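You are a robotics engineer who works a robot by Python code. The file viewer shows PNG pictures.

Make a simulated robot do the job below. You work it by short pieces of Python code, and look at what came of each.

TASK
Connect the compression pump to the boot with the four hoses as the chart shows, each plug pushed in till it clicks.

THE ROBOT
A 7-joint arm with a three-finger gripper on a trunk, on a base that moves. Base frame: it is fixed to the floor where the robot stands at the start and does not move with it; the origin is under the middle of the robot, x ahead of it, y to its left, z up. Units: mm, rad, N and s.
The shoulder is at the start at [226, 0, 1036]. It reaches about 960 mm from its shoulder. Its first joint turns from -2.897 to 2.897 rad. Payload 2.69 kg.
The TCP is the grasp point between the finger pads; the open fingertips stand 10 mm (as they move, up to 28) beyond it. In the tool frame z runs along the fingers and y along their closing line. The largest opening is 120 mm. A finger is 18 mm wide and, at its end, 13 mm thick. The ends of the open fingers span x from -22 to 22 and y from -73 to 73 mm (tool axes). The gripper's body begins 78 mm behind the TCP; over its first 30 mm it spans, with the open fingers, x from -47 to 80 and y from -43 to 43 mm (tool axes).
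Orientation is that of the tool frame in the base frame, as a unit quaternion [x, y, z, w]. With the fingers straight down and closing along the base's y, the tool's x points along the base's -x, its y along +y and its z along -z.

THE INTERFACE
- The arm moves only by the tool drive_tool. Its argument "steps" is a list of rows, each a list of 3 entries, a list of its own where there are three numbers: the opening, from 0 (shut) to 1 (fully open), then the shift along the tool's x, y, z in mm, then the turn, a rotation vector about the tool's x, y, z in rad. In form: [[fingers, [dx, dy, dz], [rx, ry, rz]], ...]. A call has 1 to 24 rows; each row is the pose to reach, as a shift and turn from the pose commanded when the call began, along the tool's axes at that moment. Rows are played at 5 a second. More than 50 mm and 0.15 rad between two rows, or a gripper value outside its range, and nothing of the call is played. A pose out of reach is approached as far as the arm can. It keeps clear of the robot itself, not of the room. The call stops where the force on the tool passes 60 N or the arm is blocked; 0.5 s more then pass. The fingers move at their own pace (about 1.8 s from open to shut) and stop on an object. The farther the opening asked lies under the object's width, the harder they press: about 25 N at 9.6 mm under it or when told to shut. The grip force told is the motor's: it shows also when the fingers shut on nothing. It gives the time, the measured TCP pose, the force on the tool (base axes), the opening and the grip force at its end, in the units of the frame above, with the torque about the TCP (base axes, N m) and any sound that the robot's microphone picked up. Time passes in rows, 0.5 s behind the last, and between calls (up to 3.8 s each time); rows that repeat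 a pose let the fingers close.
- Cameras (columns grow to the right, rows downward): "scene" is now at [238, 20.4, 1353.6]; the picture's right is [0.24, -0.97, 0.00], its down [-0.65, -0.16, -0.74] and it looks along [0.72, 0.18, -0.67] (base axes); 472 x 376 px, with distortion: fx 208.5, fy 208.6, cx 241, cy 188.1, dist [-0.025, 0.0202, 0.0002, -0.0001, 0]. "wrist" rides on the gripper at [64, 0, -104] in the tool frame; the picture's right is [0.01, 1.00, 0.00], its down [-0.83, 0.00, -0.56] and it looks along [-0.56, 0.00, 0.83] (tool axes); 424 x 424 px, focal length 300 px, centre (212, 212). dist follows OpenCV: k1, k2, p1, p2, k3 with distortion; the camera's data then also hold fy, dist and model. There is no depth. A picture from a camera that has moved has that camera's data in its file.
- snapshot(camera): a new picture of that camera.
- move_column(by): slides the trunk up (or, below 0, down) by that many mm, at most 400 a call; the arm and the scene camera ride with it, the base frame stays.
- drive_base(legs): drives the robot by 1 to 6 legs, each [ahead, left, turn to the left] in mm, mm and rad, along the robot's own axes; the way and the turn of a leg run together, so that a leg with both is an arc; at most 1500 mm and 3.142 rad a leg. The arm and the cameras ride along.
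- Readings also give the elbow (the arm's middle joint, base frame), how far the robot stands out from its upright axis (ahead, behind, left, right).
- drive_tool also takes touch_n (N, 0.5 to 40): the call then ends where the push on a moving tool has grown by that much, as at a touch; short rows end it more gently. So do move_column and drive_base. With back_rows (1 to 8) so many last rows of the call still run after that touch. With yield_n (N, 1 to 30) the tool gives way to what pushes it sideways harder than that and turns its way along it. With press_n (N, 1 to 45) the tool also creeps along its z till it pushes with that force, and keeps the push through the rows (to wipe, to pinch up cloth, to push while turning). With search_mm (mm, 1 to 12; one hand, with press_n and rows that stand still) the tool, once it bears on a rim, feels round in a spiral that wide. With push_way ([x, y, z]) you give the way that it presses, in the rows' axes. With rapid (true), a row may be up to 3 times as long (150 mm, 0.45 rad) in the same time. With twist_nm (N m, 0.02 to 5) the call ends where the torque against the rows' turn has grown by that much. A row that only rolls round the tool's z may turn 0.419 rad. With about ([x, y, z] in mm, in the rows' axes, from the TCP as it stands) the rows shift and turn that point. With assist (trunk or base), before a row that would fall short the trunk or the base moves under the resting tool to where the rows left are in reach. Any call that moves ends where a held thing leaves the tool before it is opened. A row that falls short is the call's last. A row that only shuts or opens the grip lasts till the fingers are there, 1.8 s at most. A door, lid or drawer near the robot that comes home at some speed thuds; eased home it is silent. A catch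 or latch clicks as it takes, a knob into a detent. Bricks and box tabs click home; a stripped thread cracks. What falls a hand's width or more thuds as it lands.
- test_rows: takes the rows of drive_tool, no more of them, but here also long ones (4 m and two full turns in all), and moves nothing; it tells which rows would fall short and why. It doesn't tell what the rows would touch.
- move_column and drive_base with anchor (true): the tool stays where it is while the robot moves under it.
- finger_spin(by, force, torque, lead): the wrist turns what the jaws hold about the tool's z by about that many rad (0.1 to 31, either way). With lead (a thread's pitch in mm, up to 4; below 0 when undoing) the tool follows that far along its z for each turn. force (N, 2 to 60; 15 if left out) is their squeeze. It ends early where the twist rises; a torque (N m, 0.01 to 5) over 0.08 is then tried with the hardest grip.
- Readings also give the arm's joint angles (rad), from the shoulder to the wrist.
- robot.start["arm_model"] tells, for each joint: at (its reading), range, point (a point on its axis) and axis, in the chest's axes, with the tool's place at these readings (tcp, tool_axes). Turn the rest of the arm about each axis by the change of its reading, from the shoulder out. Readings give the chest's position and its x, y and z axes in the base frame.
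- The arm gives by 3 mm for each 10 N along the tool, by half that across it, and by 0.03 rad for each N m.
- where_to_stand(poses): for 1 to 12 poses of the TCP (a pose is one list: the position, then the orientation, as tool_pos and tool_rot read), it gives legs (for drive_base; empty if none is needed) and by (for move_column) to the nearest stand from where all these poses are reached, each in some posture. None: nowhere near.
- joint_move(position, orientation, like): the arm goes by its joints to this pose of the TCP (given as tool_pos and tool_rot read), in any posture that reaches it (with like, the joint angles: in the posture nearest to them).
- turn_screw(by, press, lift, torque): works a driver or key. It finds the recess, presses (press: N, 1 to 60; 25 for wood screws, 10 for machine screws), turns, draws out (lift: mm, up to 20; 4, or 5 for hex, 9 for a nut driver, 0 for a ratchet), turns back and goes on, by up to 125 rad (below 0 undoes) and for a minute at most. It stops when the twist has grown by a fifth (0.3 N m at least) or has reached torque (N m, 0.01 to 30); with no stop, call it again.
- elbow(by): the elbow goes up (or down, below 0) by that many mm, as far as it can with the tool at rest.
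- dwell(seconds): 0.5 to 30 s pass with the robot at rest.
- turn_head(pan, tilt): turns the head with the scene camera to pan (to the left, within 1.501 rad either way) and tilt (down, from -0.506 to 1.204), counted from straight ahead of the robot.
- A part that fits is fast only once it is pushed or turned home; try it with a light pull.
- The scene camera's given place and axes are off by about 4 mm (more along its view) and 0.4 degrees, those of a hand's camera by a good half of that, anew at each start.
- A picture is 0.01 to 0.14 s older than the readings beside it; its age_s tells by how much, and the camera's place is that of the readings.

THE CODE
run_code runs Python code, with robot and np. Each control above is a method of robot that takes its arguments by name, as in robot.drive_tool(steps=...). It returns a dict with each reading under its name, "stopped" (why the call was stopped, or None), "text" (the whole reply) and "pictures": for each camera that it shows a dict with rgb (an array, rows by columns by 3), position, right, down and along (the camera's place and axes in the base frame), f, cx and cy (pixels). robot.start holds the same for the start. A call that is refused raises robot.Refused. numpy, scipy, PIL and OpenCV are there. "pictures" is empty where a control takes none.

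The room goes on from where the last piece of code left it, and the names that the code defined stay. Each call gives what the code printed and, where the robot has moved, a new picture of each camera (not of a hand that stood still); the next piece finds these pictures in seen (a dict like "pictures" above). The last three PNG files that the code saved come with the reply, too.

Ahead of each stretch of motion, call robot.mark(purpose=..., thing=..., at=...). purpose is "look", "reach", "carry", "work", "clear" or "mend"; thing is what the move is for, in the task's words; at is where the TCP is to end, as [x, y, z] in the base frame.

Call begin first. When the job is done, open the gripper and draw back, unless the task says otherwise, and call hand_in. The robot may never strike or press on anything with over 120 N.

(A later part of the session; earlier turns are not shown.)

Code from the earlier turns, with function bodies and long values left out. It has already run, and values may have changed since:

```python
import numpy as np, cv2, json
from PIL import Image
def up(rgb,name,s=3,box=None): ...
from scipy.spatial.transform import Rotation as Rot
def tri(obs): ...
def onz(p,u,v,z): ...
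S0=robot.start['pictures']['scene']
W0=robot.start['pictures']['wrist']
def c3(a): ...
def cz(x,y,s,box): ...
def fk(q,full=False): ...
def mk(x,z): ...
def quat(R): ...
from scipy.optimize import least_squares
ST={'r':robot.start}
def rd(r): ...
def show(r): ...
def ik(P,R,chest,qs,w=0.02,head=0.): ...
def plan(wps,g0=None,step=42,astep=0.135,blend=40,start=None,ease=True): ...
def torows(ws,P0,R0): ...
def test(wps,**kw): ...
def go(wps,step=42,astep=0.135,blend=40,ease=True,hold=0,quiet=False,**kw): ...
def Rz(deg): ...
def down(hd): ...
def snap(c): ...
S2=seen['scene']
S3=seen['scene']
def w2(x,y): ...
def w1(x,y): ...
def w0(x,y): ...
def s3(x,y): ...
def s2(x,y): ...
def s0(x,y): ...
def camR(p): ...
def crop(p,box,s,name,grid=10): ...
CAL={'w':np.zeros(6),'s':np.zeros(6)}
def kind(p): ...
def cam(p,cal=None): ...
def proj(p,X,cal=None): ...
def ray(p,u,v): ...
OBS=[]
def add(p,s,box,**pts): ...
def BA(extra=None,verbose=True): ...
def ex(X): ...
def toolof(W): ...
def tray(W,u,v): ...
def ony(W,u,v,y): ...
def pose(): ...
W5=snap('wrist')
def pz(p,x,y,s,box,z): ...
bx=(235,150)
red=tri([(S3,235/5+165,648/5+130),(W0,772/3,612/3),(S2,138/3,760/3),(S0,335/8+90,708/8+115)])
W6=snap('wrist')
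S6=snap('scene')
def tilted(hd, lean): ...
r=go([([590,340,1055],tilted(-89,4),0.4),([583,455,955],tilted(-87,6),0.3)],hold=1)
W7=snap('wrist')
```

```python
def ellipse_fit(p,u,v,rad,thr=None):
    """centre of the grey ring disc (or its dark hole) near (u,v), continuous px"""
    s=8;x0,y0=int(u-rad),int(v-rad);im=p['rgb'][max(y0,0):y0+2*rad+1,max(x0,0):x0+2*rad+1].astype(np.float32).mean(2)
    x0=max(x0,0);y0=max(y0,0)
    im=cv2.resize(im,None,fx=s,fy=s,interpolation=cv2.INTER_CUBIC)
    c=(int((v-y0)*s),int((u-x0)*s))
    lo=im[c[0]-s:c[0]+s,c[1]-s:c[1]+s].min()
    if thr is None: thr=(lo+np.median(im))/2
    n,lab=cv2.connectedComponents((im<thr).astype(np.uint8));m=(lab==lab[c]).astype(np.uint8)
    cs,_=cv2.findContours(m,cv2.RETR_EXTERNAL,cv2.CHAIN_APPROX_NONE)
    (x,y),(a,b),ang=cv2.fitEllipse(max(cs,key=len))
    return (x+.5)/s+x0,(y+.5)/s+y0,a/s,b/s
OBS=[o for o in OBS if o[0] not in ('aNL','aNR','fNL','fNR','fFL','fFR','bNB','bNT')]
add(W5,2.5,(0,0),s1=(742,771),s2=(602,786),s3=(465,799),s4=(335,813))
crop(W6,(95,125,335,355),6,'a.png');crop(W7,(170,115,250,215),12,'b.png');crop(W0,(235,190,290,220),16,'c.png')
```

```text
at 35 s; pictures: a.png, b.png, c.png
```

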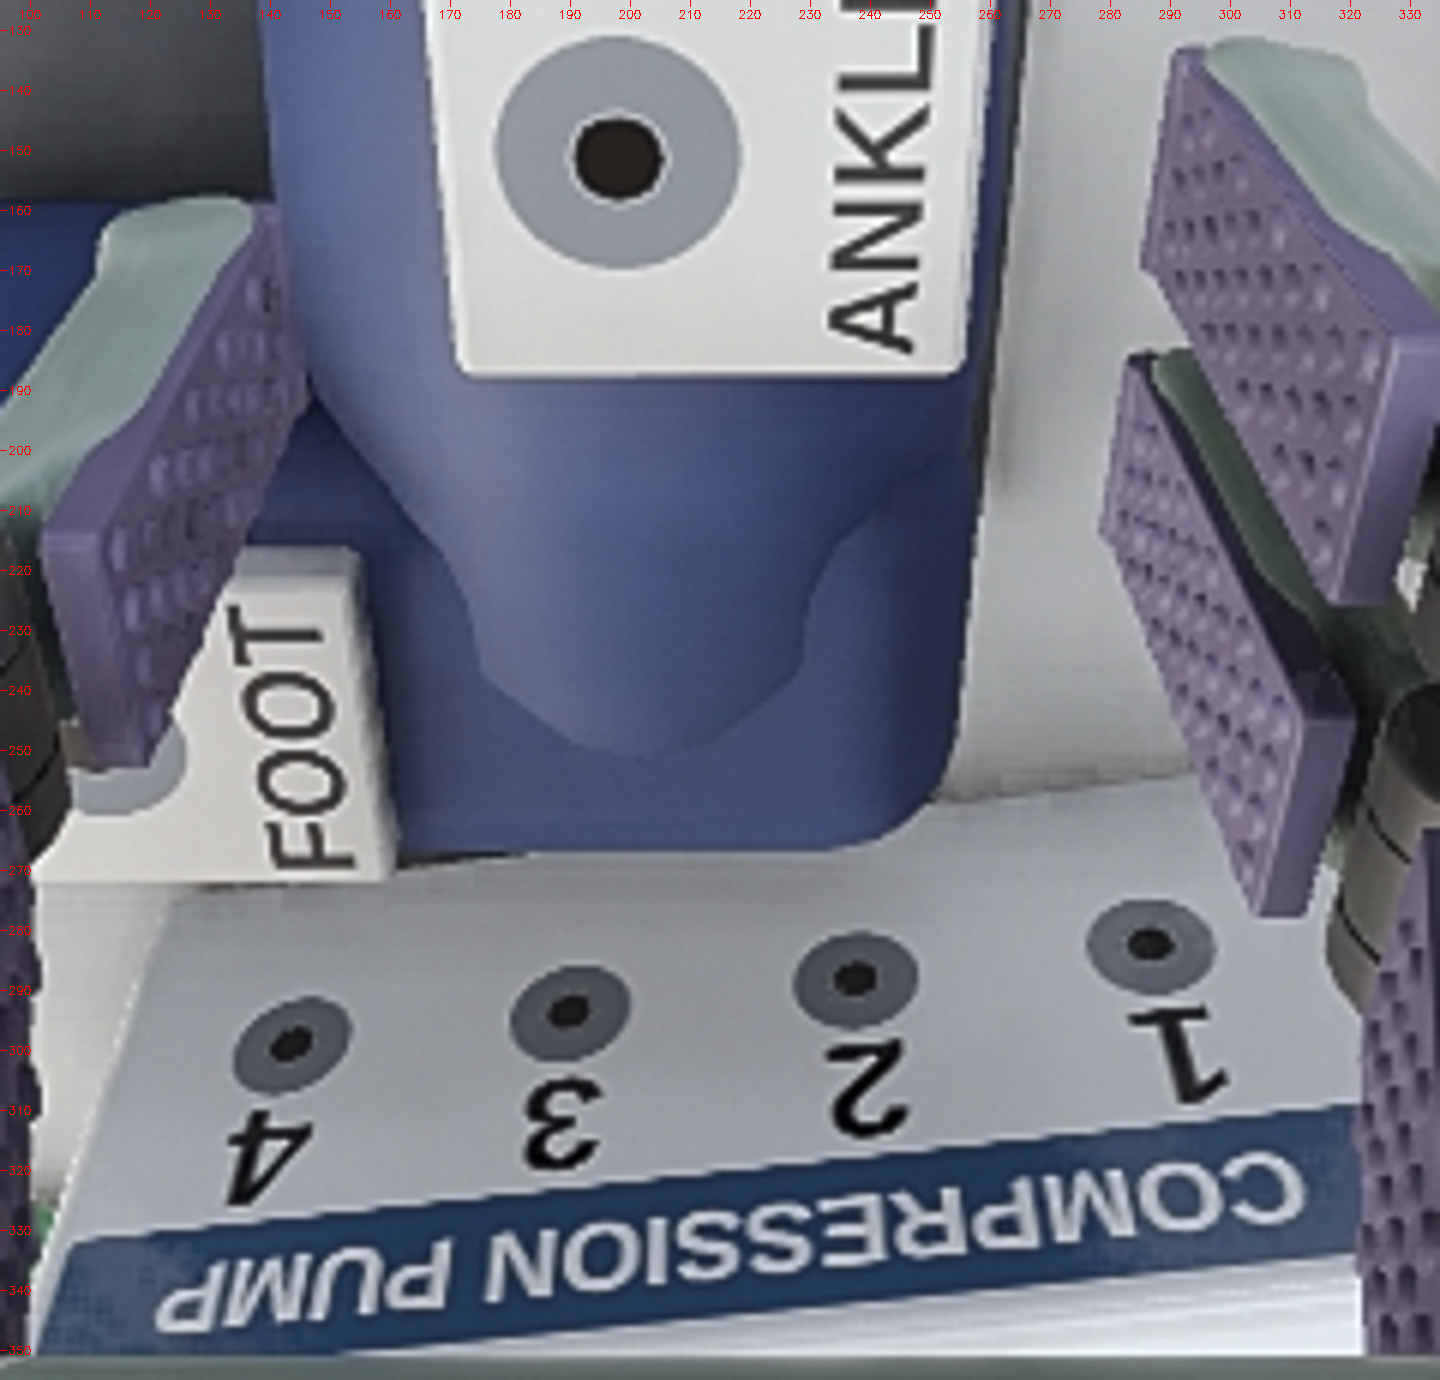

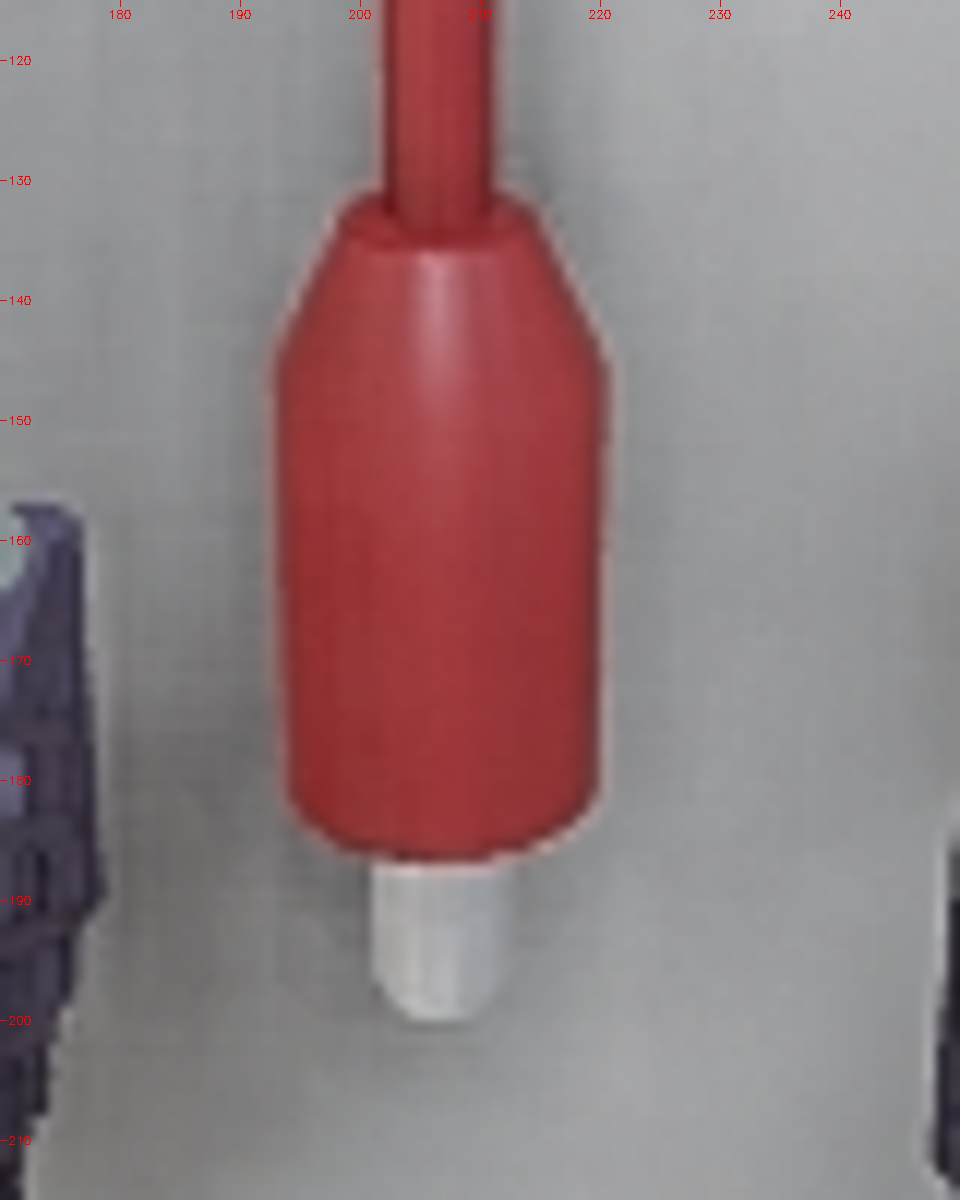

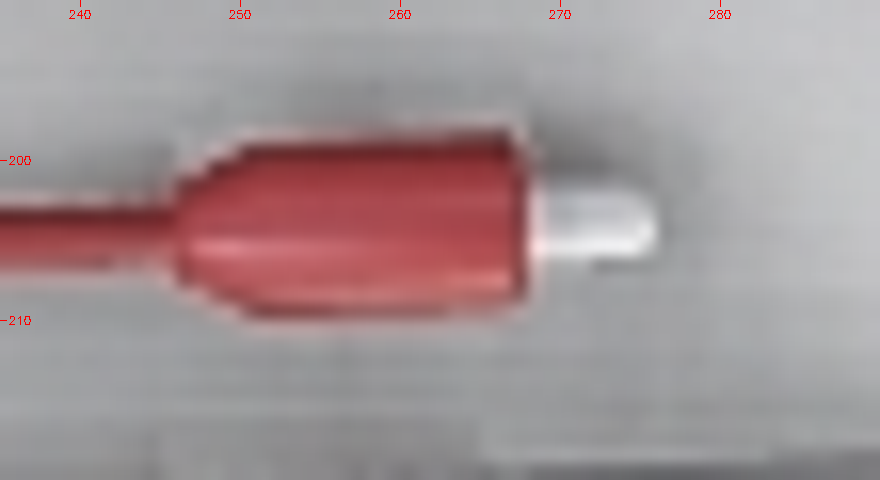

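```python
add(W6,6,(95,125),s1=(1151,945),s2=(856,979),s3=(570,1012),s4=(292,1045))
add(W7,12,(170,115),rRear=(438,220),rFront=(443,795),rTip=(442,1000))
add(W0,16,(235,190),rRear=(175,236),rFront=(522,222),rTip=(655,222))
add(S3,5,(165,130),rRear=(271,645),rFront=(201,653))
def BA(extra=None,verbose=True,OB=None):
    OB=OB or OBS
    names=[n for n in dict.fromkeys(o[0] for o in OB) if sum(o[0]==n for o in OB)>1]
    X0=np.array([tri([(p,u,v) for m,p,u,v in OB if m==n])[0] for n in names])
    ob=[o for o in OB if o[0] in names];ids=list(dict.fromkeys(id(o[1]) for o in ob));K=len(ids)
    pics={id(o[1]):o[1] for o in ob}
    grp={i:[o for o in ob if id(o[1])==i] for i in ids}
    def f(x):
        D=x[12:12+6*K].reshape(K,6);X=dict(zip(names,x[12+6*K:].reshape(-1,3)));res=[]
        for k,i in enumerate(ids):
            cal={'w':x[:6]+D[k],'s':x[6:12]+D[k]};g=grp[i]
            res.append(((proj(pics[i],np.array([X[o[0]] for o in g]),cal)-np.array([o[2:] for o in g]))/0.4).ravel())
        pr=np.r_[x[:3]/2.2,x[3:6]/0.004,x[6:9]/4,x[9:12]/0.007,(D[:,:3]/0.9).ravel(),(D[:,3:]/0.002).ravel()]
        return np.r_[np.concatenate(res),pr,extra(X) if extra else []]
    s=least_squares(f,np.r_[CAL['w'],CAL['s'],np.zeros(6*K),X0.ravel()],loss='soft_l1',f_scale=2.5,x_scale=np.r_[[1,1,1,.002,.002,.002]*(2+K),np.ones(X0.size)])
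    CAL['w']=s.x[:6];CAL['s']=s.x[6:12];X=dict(zip(names,s.x[12+6*K:].reshape(-1,3)))
    sd=np.sqrt(np.diag(np.linalg.inv(s.jac.T@s.jac)));D=s.x[12:12+6*K].reshape(K,6)
    if verbose:
        np.set_printoptions(suppress=True)
        print('w',CAL['w'].round(4),sd[:6].round(4));print('s',CAL['s'].round(4))
        for i,n in enumerate(names): print(n,X[n].round(1),sd[12+6*K+3*i:15+6*K+3*i].round(1),[round(float(np.linalg.norm(proj(p,X[n],{'w':CAL['w']+D[ids.index(id(p))],'s':CAL['s']+D[ids.index(id(p))]})-[u,v])),1) for m,p,u,v in ob if m==n])
    return X
LM=BA(ex)
o,R=cam(W7);dep=(LM['rFront']-o)@R[:,2];print('dia',26.3*dep/299.5,'tip dia',11.7*((LM['rTip']-o)@R[:,2])/299.5)
print('mat edge',onz(W7,500/3,732/3,868),onz(W7,765/3,745/3,868),'pump foot',onz(W7,440/3,200/3,868),onz(W7,468/3,440/3,868))
for x,y,s in [(530,474,-1),(537,570,-1),(764,396,1),(754,500,1),(750,548,1),(742,635,1)]: print(ony(W7,x/3,y/3,s*18.0))
print(tray(W7,212,212))
```

```text
w [-1.3377 -3.0323 -1.0229  0.0012  0.0012  0.002 ] [0.9613 1.5041 1.7817 0.0026 0.0024 0.0025]
s [-0.6472 -1.2971 -1.1491  0.0034 -0.004  -0.002 ]
foot [833.9 303.3 983.1] [1.  0.9 2.4] [0.0, 0.3, 0.1, 0.0, 0.1]
ankle [755.4 229.5 991.7] [0.9 0.9 2.4] [0.1, 0.1, 0.1, 0.0]
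knee [ 730.4   -3.6 1002.7] [2.7 1.8 3.2] [0.1, 0.1]
plateNL [710.5 353.4 871.6] [0.9 0.8 2.8] [0.2, 0.3, 0.3, 0.2]
plateNR [ 659.4 -111.   872. ] [2.7 2.  3.8] [0.0, 0.1, 0.0]
matNL [551.  547.1 863.7] [1.  1.1 2.7] [0.2, 0.2, 0.3, 0.5, 0.3]
s1 [676.5 379.7 919. ] [0.7 0.8 2.5] [0.2, 0.4, 0.0, 0.2, 0.0, 0.1]
s2 [732.3 383.3 919.1] [0.7 0.9 2.5] [0.2, 0.2, 0.0, 0.2, 0.0]
s4 [844.  390.5 919.1] [1.  1.1 2.5] [0.3, 0.7, 0.1, 0.2, 0.1]
bFT [877.1 393.  985.9] [1.3 1.4 2.7] [0.6, 0.1, 0.2]
bFB [876.2 392.4 959.9] [1.2 1.4 2.8] [0.2, 0.1, 0.1]
s3 [788.2 386.9 919.1] [0.8 1.  2.5] [0.2, 0.0, 0.4, 0.1]
v1 [665.7 460.8 994.3] [0.8 0.8 2.3] [0.1, 0.1, 0.1]
v6 [662.6 510.3 994.3] [0.9 0.9 2.3] [0.3, 0.2, 0.2]
rRear [597.1 451.4 878.5] [1.4 0.9 4. ] [0.2, 0.3, 0.4]
rFront [595.7 485.4 877.2] [1.3 1.2 3.8] [0.2, 0.2, 0.3]
rTip [595.1 498.6 877.9] [1.3 1.3 3.7] [0.1, 0.2]
dia 17.977863235709684 tip dia 8.255540036804733
mat edge [627.5 552.3 868. ] [554.3 547.3 868. ] pump foot [635.  417.7 868. ] [632.  467.1 868. ]
[  8.6 -18.   31.3]
[ -9.7 -18.   32.3]
[22.6 18.  27.9]
[ 5.2 18.  29.1]
[-3.5 18.  29. ]
[-21.4  18.   29.8]
(array([  67.08157258,   -1.35576835, -103.1655144 ]), array([-0.55514425,  0.00319495,  0.83174795]))
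at 35 s; pictures: none, as the robot has not moved
```

```python
def pose():
    r=ST['r'];P1,R1=toolof(snap('wrist'));P2=np.array(r['tool_pos']);R2=Rot.from_quat(r['tool_rot'])
    return (P1+P2)/2,Rot.concatenate([Rot.from_matrix(R1),R2]).mean().as_matrix()
def run(ws,quiet=False,**kw):
    P0,R0=pose();r=rd(robot.drive_tool(steps=torows(ws,P0,R0),**kw));ST['g']=ws[-1][2]
    if not quiet: show(r)
    return r
def line(A,B,R,g,step,gA=None):
    A=np.array(A,float);B=np.array(B,float);n=max(1,int(np.ceil(np.linalg.norm(B-A)/step-1e-6)))
    return [(A+(B-A)*(i+1)/n,R,g if gA is None else gA+(g-gA)*(i+1)/n) for i in range(n)]
Rg=tilted(-87.6,6);ax=(LM['rTip']-LM['rRear']);ax[2]=0;ax/=np.linalg.norm(ax)
Pc=LM['rFront']-24*ax;Pc[2]=877
G=Pc-23.5*Rg[:,2]+np.array([-2,0,0]);print(G)
robot.mark(purpose="reach",thing="red hose, pump-end plug",at=G.tolist())
P0,_=pose();A=G-8*Rg[:,2]
ws=line(P0,A,Rg,0.25,10,gA=0.3)+line(A,G+4*Rg[:,2],Rg,0.25,1.2)
r=run(ws,touch_n=3.5)
W8=snap('wrist');up(W8['rgb'],'w.png',3);print(toolof(W8)[0],r['text'][:200])
```

```text
[592.26425407 461.46527355 900.37126454]
{'stopped': "stopped in row 10: the force on the tool changed by as much as was asked; the commanded pose now lies on the row's line, as far along as the tool got", 'time': 38.3, 'tool_pos': [591.2, 462.1, 903.6], 'tool_rot': [0.722, -0.689, 0.036, -0.037], 'contact_force': [0.1, 0.7, 1.0], 'torque': [0.0, 0.0, -0.02], 'finger_gap': 29.8, 'grasp_force': 0.0, 'joint angles': [1.229, 1.95, -1.318, 2.482, -1.244, 1.388, 2.806], 'elbow': [427.1, 127.5, 1175.7]}
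{"joints allow a turn about the tool's z of": [0.175, -5.934], 'stopped in row 10': "the force on the tool changed by as much as was asked; the commanded pose now lies on the row's line, as far along as the tool got"}
[591.18640669 461.67565173 902.30049423] time: 38.3
tool_pos: [591.2, 462.1, 903.6]
tool_rot: [0.722, -0.689, 0.036, -0.037]
contact_force: [0.1, 0.7, 1.0]
torque: [0.0, 0.0, -0.02]
finger_gap: 29.8
grasp_force: 0.0
joint angles: [1.229, 1.9
at 38 s; pictures: scene, wrist, w.png
```

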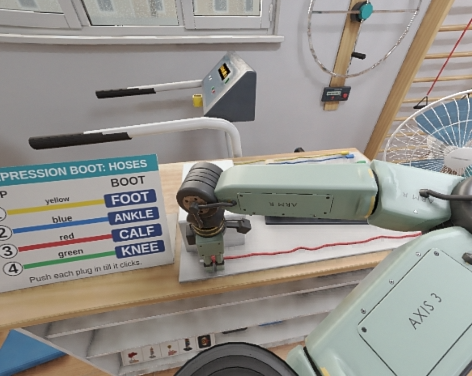

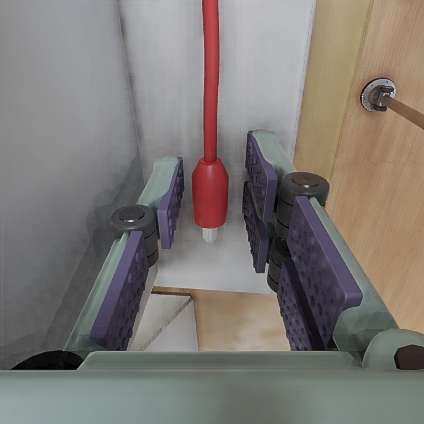

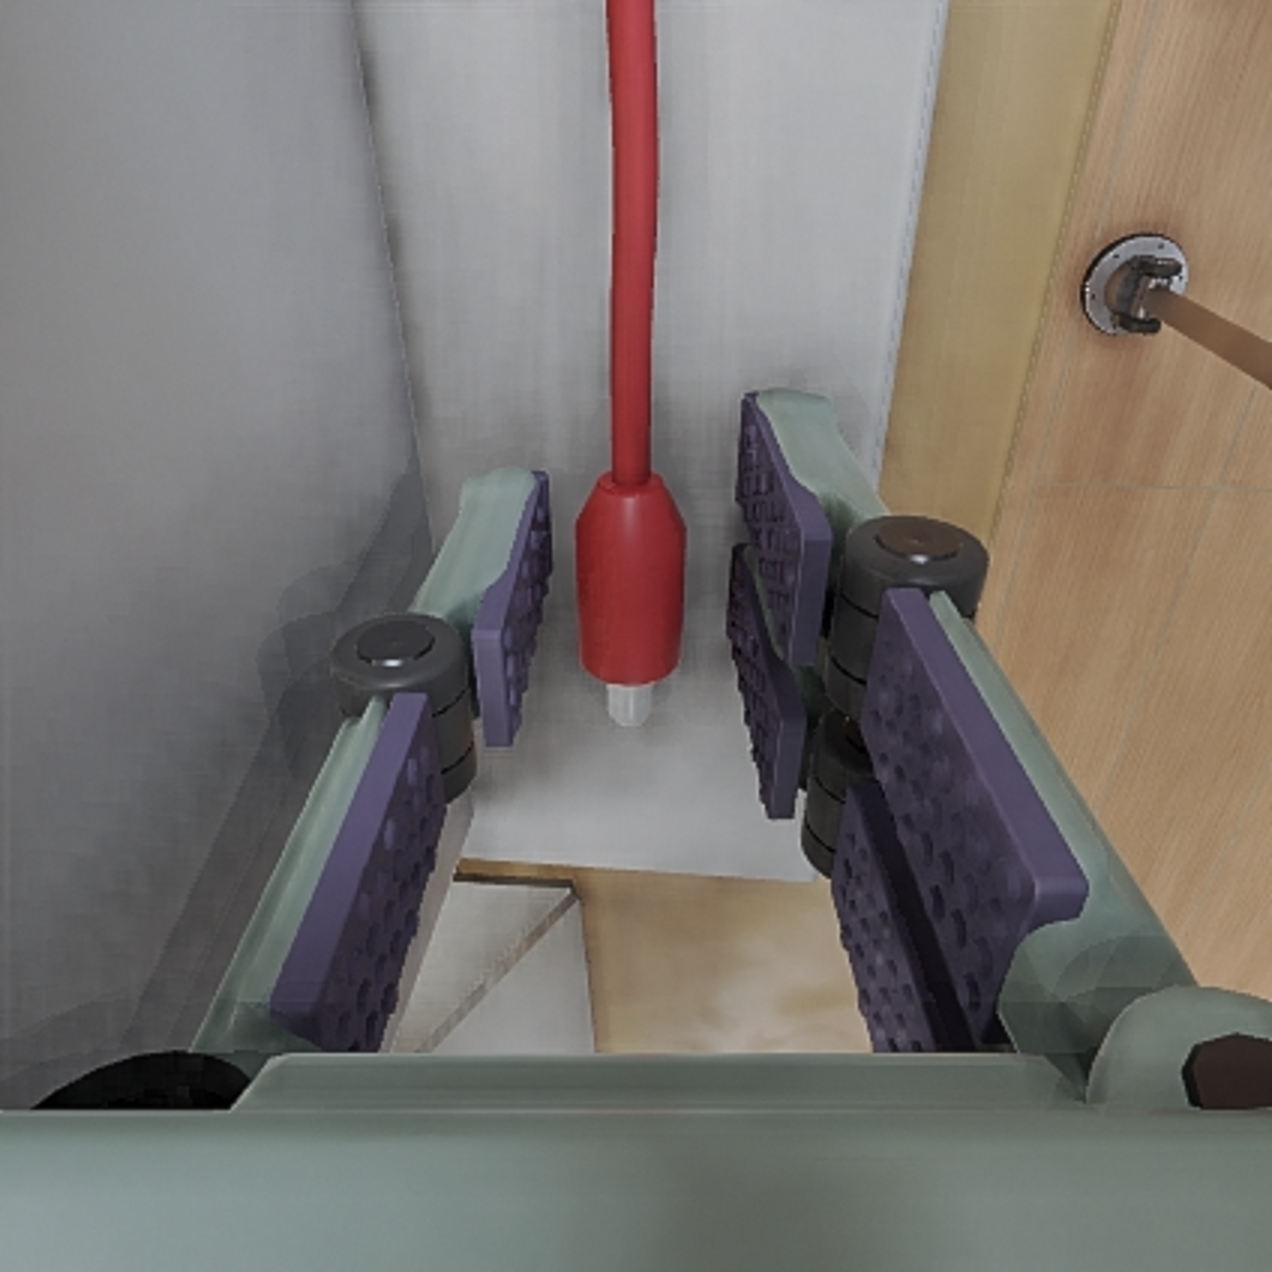

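```python
crop(W8,(170,145,255,250),12,'b.png')
def redwidth(W,rows,ch=0):
    im=W['rgb'].astype(float);out=[]
    for v in rows:
        d=im[v,170:255,0]-(im[v,170:255,1]+im[v,170:255,2])/2
        lum=im[v,170:255,1];i=np.where(d>30)[0]
        out.append((v,170+i.min(),171+i.max()))
    return out
print(redwidth(W8,[178,185,195,205,215]),redwidth(W7,[148,160,175]))
```

```text
[(178, np.int64(191), np.int64(228)), (185, np.int64(192), np.int64(228)), (195, np.int64(192), np.int64(228)), (205, np.int64(192), np.int64(228)), (215, np.int64(193), np.int64(227))] [(148, np.int64(192), np.int64(221)), (160, np.int64(193), np.int64(220)), (175, np.int64(193), np.int64(220))]
at 38 s; pictures: b.png
```

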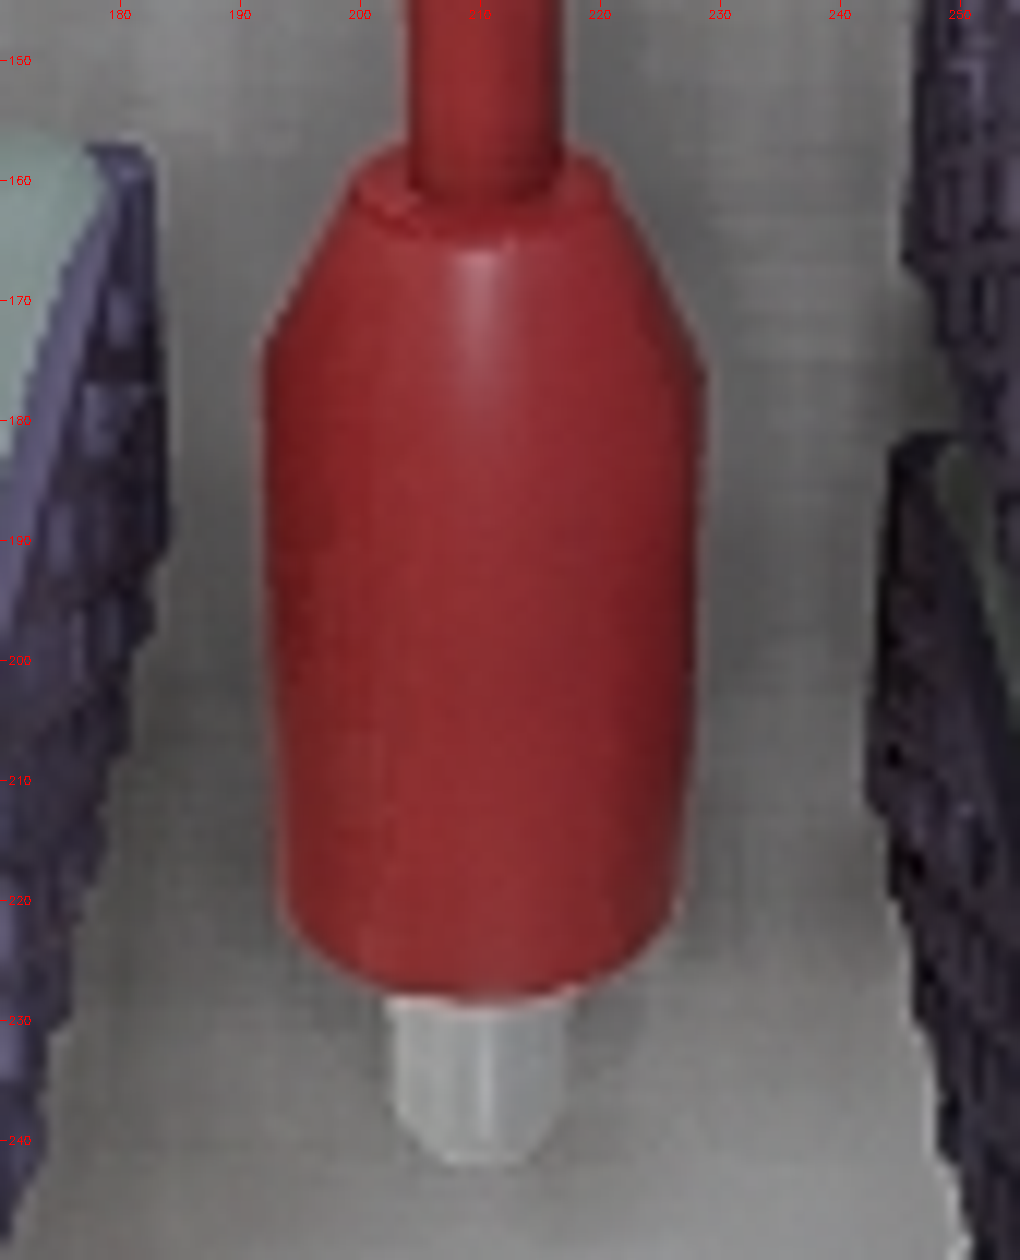

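```python
add(W8,12,(170,145),rRear=(482,190),rFront=(480,905),rTip=(480,1138),shL=(262,362),shR=(706,372))
add(W7,12,(170,115),shL=(276,368),shR=(608,372))
add(W7,3,(0,0),chartc=(575,762));add(W8,3,(0,0),chartc=(577,884))
LM=BA(ex)
P,R=toolof(W8)
for n in ('rRear','rFront','rTip','shL','shR'): print(n,(R.T@(LM[n]-P)).round(1))
print(np.linalg.norm(LM['shL']-LM['shR']))
for x,y,s in [(548,474,-1),(552,570,-1),(744,396,1),(735,500,1),(733,548,1),(726,635,1)]: print(ony(W8,x/3,y/3,s*14.9))
```

```text
w [-1.448  -3.0547 -0.9668  0.0012  0.0014  0.0018] [0.9377 1.4936 1.771  0.0026 0.0024 0.0024]
s [-0.539  -1.2367 -1.1026  0.0033 -0.0041 -0.0022]
foot [834.  303.4 983. ] [1.  0.9 2.4] [0.0, 0.3, 0.2, 0.0, 0.1]
ankle [755.5 229.5 991.5] [0.9 0.9 2.4] [0.1, 0.1, 0.1, 0.0]
knee [ 730.5   -3.6 1002.6] [2.7 1.8 3.1] [0.1, 0.1]
plateNL [710.5 353.5 871.4] [0.9 0.8 2.7] [0.2, 0.3, 0.3, 0.2]
plateNR [ 659.6 -111.1  871.9] [2.7 2.  3.8] [0.0, 0.1, 0.0]
matNL [550.9 547.1 863.6] [1.  1.  2.7] [0.2, 0.2, 0.3, 0.5, 0.3]
s1 [676.5 379.6 918.9] [0.7 0.8 2.4] [0.2, 0.4, 0.0, 0.2, 0.0, 0.1]
s2 [732.3 383.3 918.9] [0.7 0.9 2.4] [0.2, 0.2, 0.0, 0.2, 0.0]
s4 [844.  390.6 918.9] [1.  1.1 2.4] [0.3, 0.7, 0.1, 0.2, 0.1]
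bFT [877.2 393.  985.8] [1.2 1.4 2.6] [0.6, 0.1, 0.2]
bFB [876.2 392.5 959.8] [1.2 1.4 2.7] [0.2, 0.1, 0.1]
s3 [788.2 386.9 918.9] [0.8 1.  2.4] [0.2, 0.0, 0.4, 0.1]
v1 [665.7 460.9 994.1] [0.8 0.8 2.3] [0.1, 0.1, 0.1]
v6 [662.5 510.3 994.2] [0.8 0.8 2.3] [0.3, 0.2, 0.2]
rRear [596.6 451.3 879.1] [1.1 0.9 3.5] [0.2, 0.3, 0.4, 0.0]
rFront [595.2 485.2 878. ] [1.  1.1 3.2] [0.4, 0.2, 0.3, 0.2]
rTip [594.7 498.5 877.9] [1.  1.2 3.2] [0.1, 0.4, 0.1]
shL [605.7 462.1 873.8] [1.3 1.8 4.8] [0.1, 0.1]
shR [587.6 460.7 873.8] [1.  1.8 4.8] [0.0, 0.0]
chartc [608.1 576.5 850.6] [1.3 3.8 4.5] [0.4, 0.4]
rRear [10.6 -2.5 23.6]
rFront [-23.4  -2.6  24.6]
rTip [-36.7  -2.6  24.7]
shL [  0.1 -11.6  29.9]
shR [ 0.7  6.5 28. ]
18.198865336543044
[  9.8 -14.9  28.5]
[ -6.5 -14.9  26.7]
[22.7 14.9 27.6]
[ 5.  14.9 29.4]
[-2.7 14.9 27.5]
[-20.4  14.9  28.4]
at 38 s; pictures: none, as the robot has not moved
```

```python
r=rd(robot.drive_tool(steps=[[0.19,[0,0,1.0],[0,0,0]],[0.0,[0,0,1.8],[0,0,0]],[0.0,[0,0,1.8],[0,0,0]],[0.0,[0,0,1.8],[0,0,0]]]));ST['g']=0;show(r)
W9=snap('wrist');crop(W9,(140,110,290,280),7,'b.png');print(toolof(W9)[0])
```

```text
{'stopped': None, 'time': 39.6, 'tool_pos': [592.2, 461.1, 901.0], 'tool_rot': [0.722, -0.689, 0.036, -0.037], 'contact_force': [-0.6, -1.0, 1.4], 'torque': [0.01, -0.01, 0.0], 'finger_gap': 18.1, 'grasp_force': 24.7, 'joint angles': [1.232, 1.948, -1.319, 2.484, -1.246, 1.388, 2.805], 'elbow': [429.8, 128.8, 1176.2]}
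{'mean force': [0.13, -0.38, 0.76], "joints allow a turn about the tool's z of": [0.175, -5.934]}
[592.41148353 460.54027178 901.53494555]
at 40 s; pictures: scene, wrist, b.png
```

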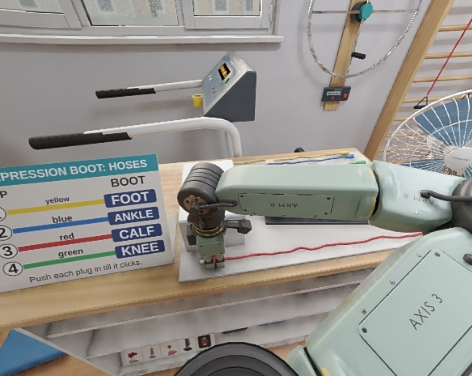

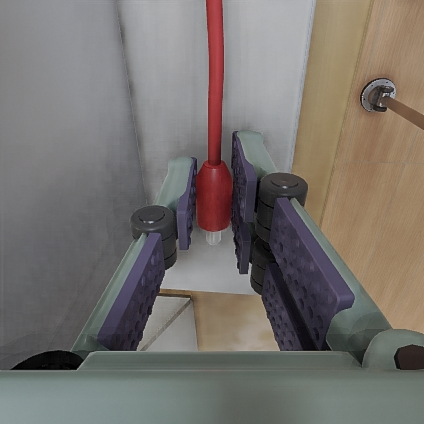

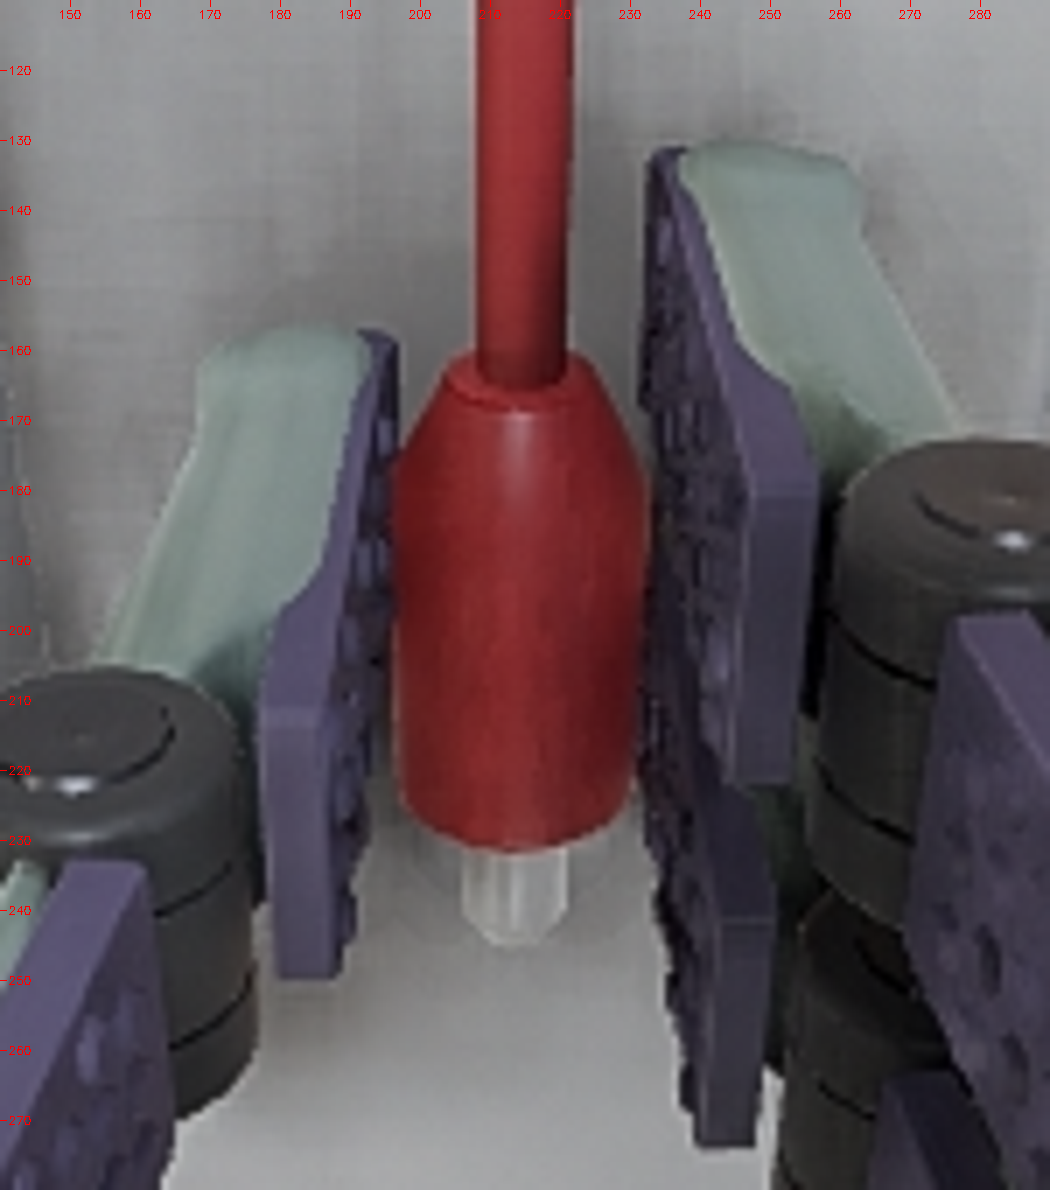

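```python
nP=(LM['s4']-LM['s1']);nP[2]=0;nP/=np.linalg.norm(nP);eP=nP.copy();nP=np.array([-eP[1],eP[0],0.]);hdP=np.degrees(np.arctan2(-nP[1],-nP[0]));print(nP,hdP)
RP=down(hdP)
T3=LM['s3']-nP*(36.7+7)+[0,0,23]
robot.mark(purpose="carry",thing="red hose, plug to pump socket 3",at=T3.round().tolist())
wps=[([578,458,1040],tilted(-87.6,5),0),([650,420,1068],tilted(-87,2),0),(T3+[0,0,120],RP,0),(T3+[0,0,30],RP,0)]
test(wps,blend=25)
r=go(wps,step=32,blend=25,hold=1)
W10=snap('wrist');up(W10['rgb'],'w.png',3);S10=snap('scene');crop(S10,(165,130,472,290),5,'s.png',0)
```

```text
[-0.06508695  0.9978796   0.        ] -86.26815455505422
12 rows; every row is in reach
{'stopped': None, 'time': 43.3, 'tool_pos': [790.3, 343.3, 974.9], 'tool_rot': [0.728, -0.686, 0.005, 0.0], 'contact_force': [-0.2, 0.4, 1.3], 'torque': [-0.06, 0.03, -0.01], 'finger_gap': 18.1, 'grasp_force': 25.1, 'joint angles': [1.044, 1.892, -1.407, 1.656, -1.243, 1.696, 2.169], 'elbow': [487.5, 151.0, 1153.3]}
{"joints allow a turn about the tool's z of": [0.873, -5.236]}
at 43 s; pictures: scene, wrist, w.png, s.png
```

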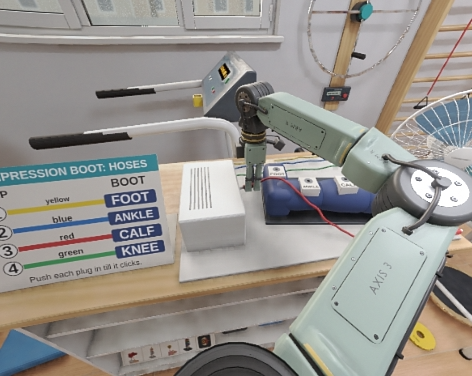

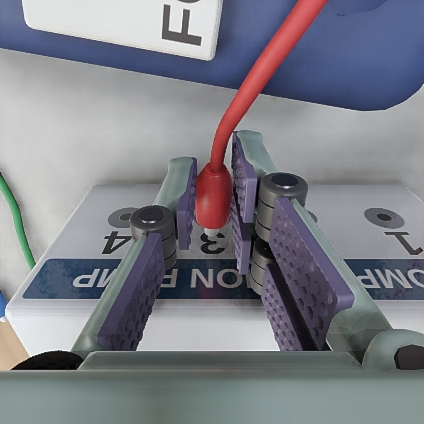

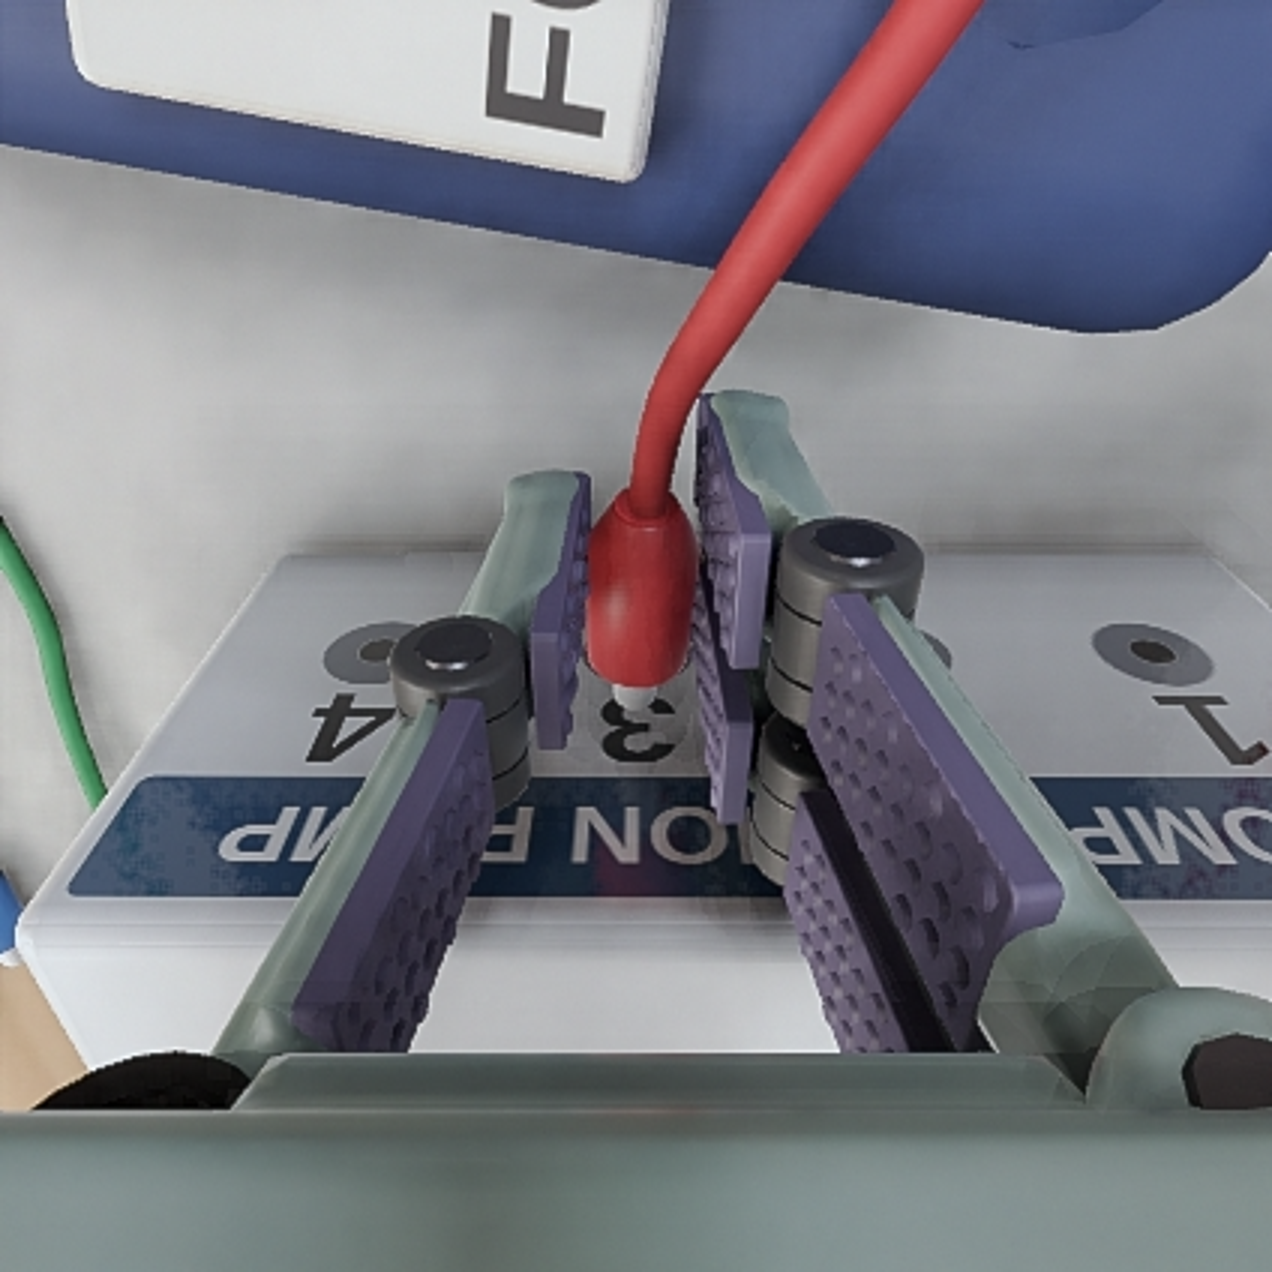

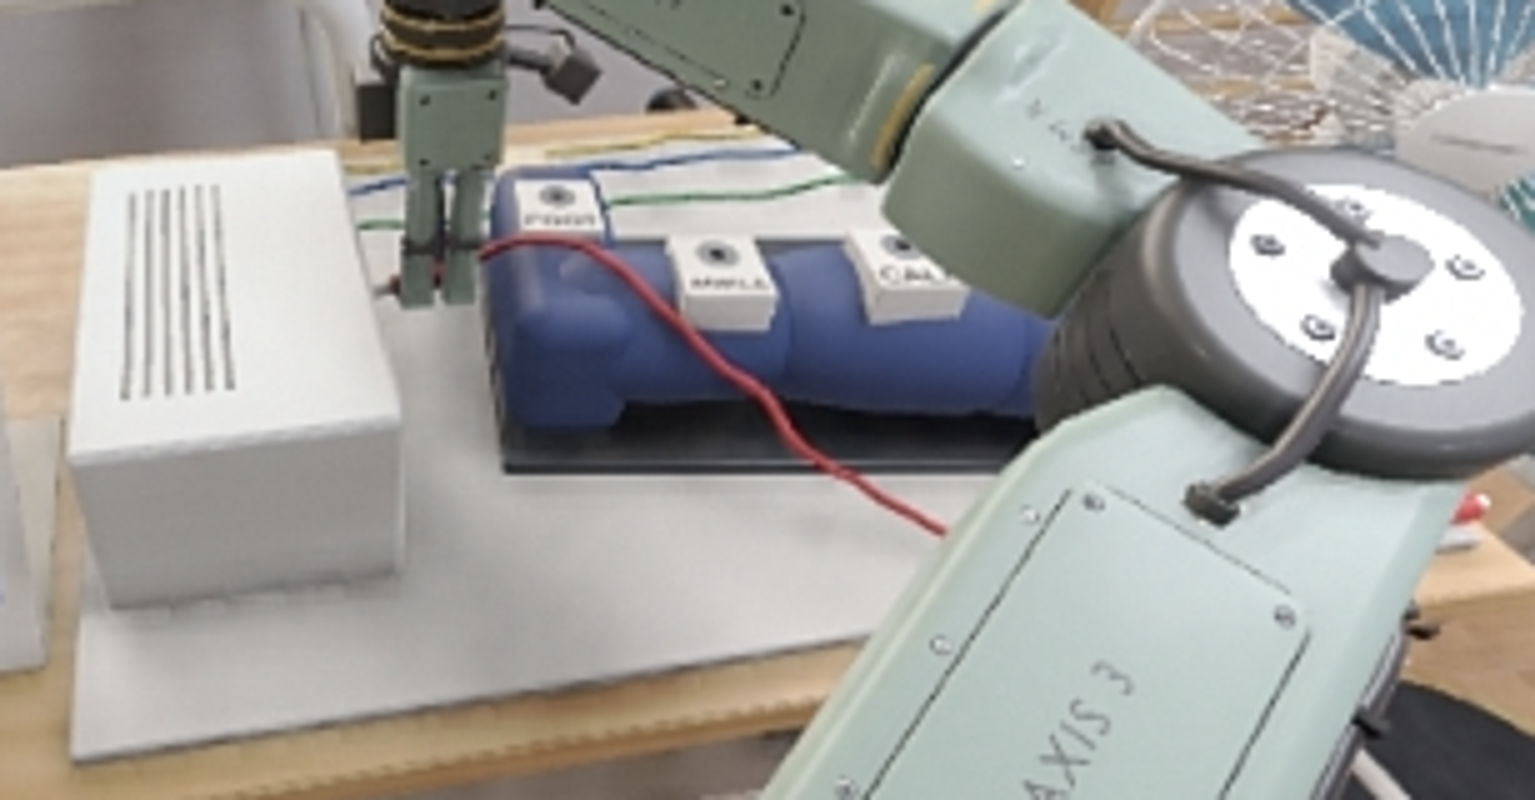

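```python
PROF=[(-34,5.4),(-26,9),(0,9),(0,4),(11.5,4),(13.5,2.8)]   # s from the body's front face, radius
def tproj(W,X):
    P,R=toolof(W);return proj(W,P+np.array(X)@R.T)
def plugcirc(par,s,rad,n=48):
    x,y,z,pit,yaw=par   # front-face centre in tool frame; pit>0: tip toward +z (down)
    a=np.array([-np.cos(pit)*np.cos(yaw),np.sin(yaw),np.sin(pit)*np.cos(yaw)]);e1=np.cross(a,[0,0,1.]);e1/=np.linalg.norm(e1);e2=np.cross(a,e1)
    t=np.linspace(0,2*np.pi,n,endpoint=False)
    return np.array([x,y,z])+s*a+rad*(np.outer(np.cos(t),e1)+np.outer(np.sin(t),e2)),a
def overlay(W,par,name,box=(165,140,265,260),s=10,extra=()):
    crop(W,box,s,name);im=np.array(Image.open(name))
    for ss,rad in PROF:
        uv=tproj(W,plugcirc(par,ss,rad)[0])
        for u,v in uv: cv2.circle(im,(int((u-box[0])*s),int((v-box[1])*s)),1,(0,255,255),-1)
    for u,v in extra: cv2.circle(im,(int((u-box[0])*s),int((v-box[1])*s)),2,(255,255,0),-1)
    Image.fromarray(im).save(name)
overlay(W9,[-23.4,-0.4,23,0,0],'a.png');overlay(W10,[-22,-1,27,np.radians(18),-0.05],'b.png');crop(W10,(165,140,265,260),10,'c.png')
```

```text
at 43 s; pictures: a.png, b.png, c.png
```

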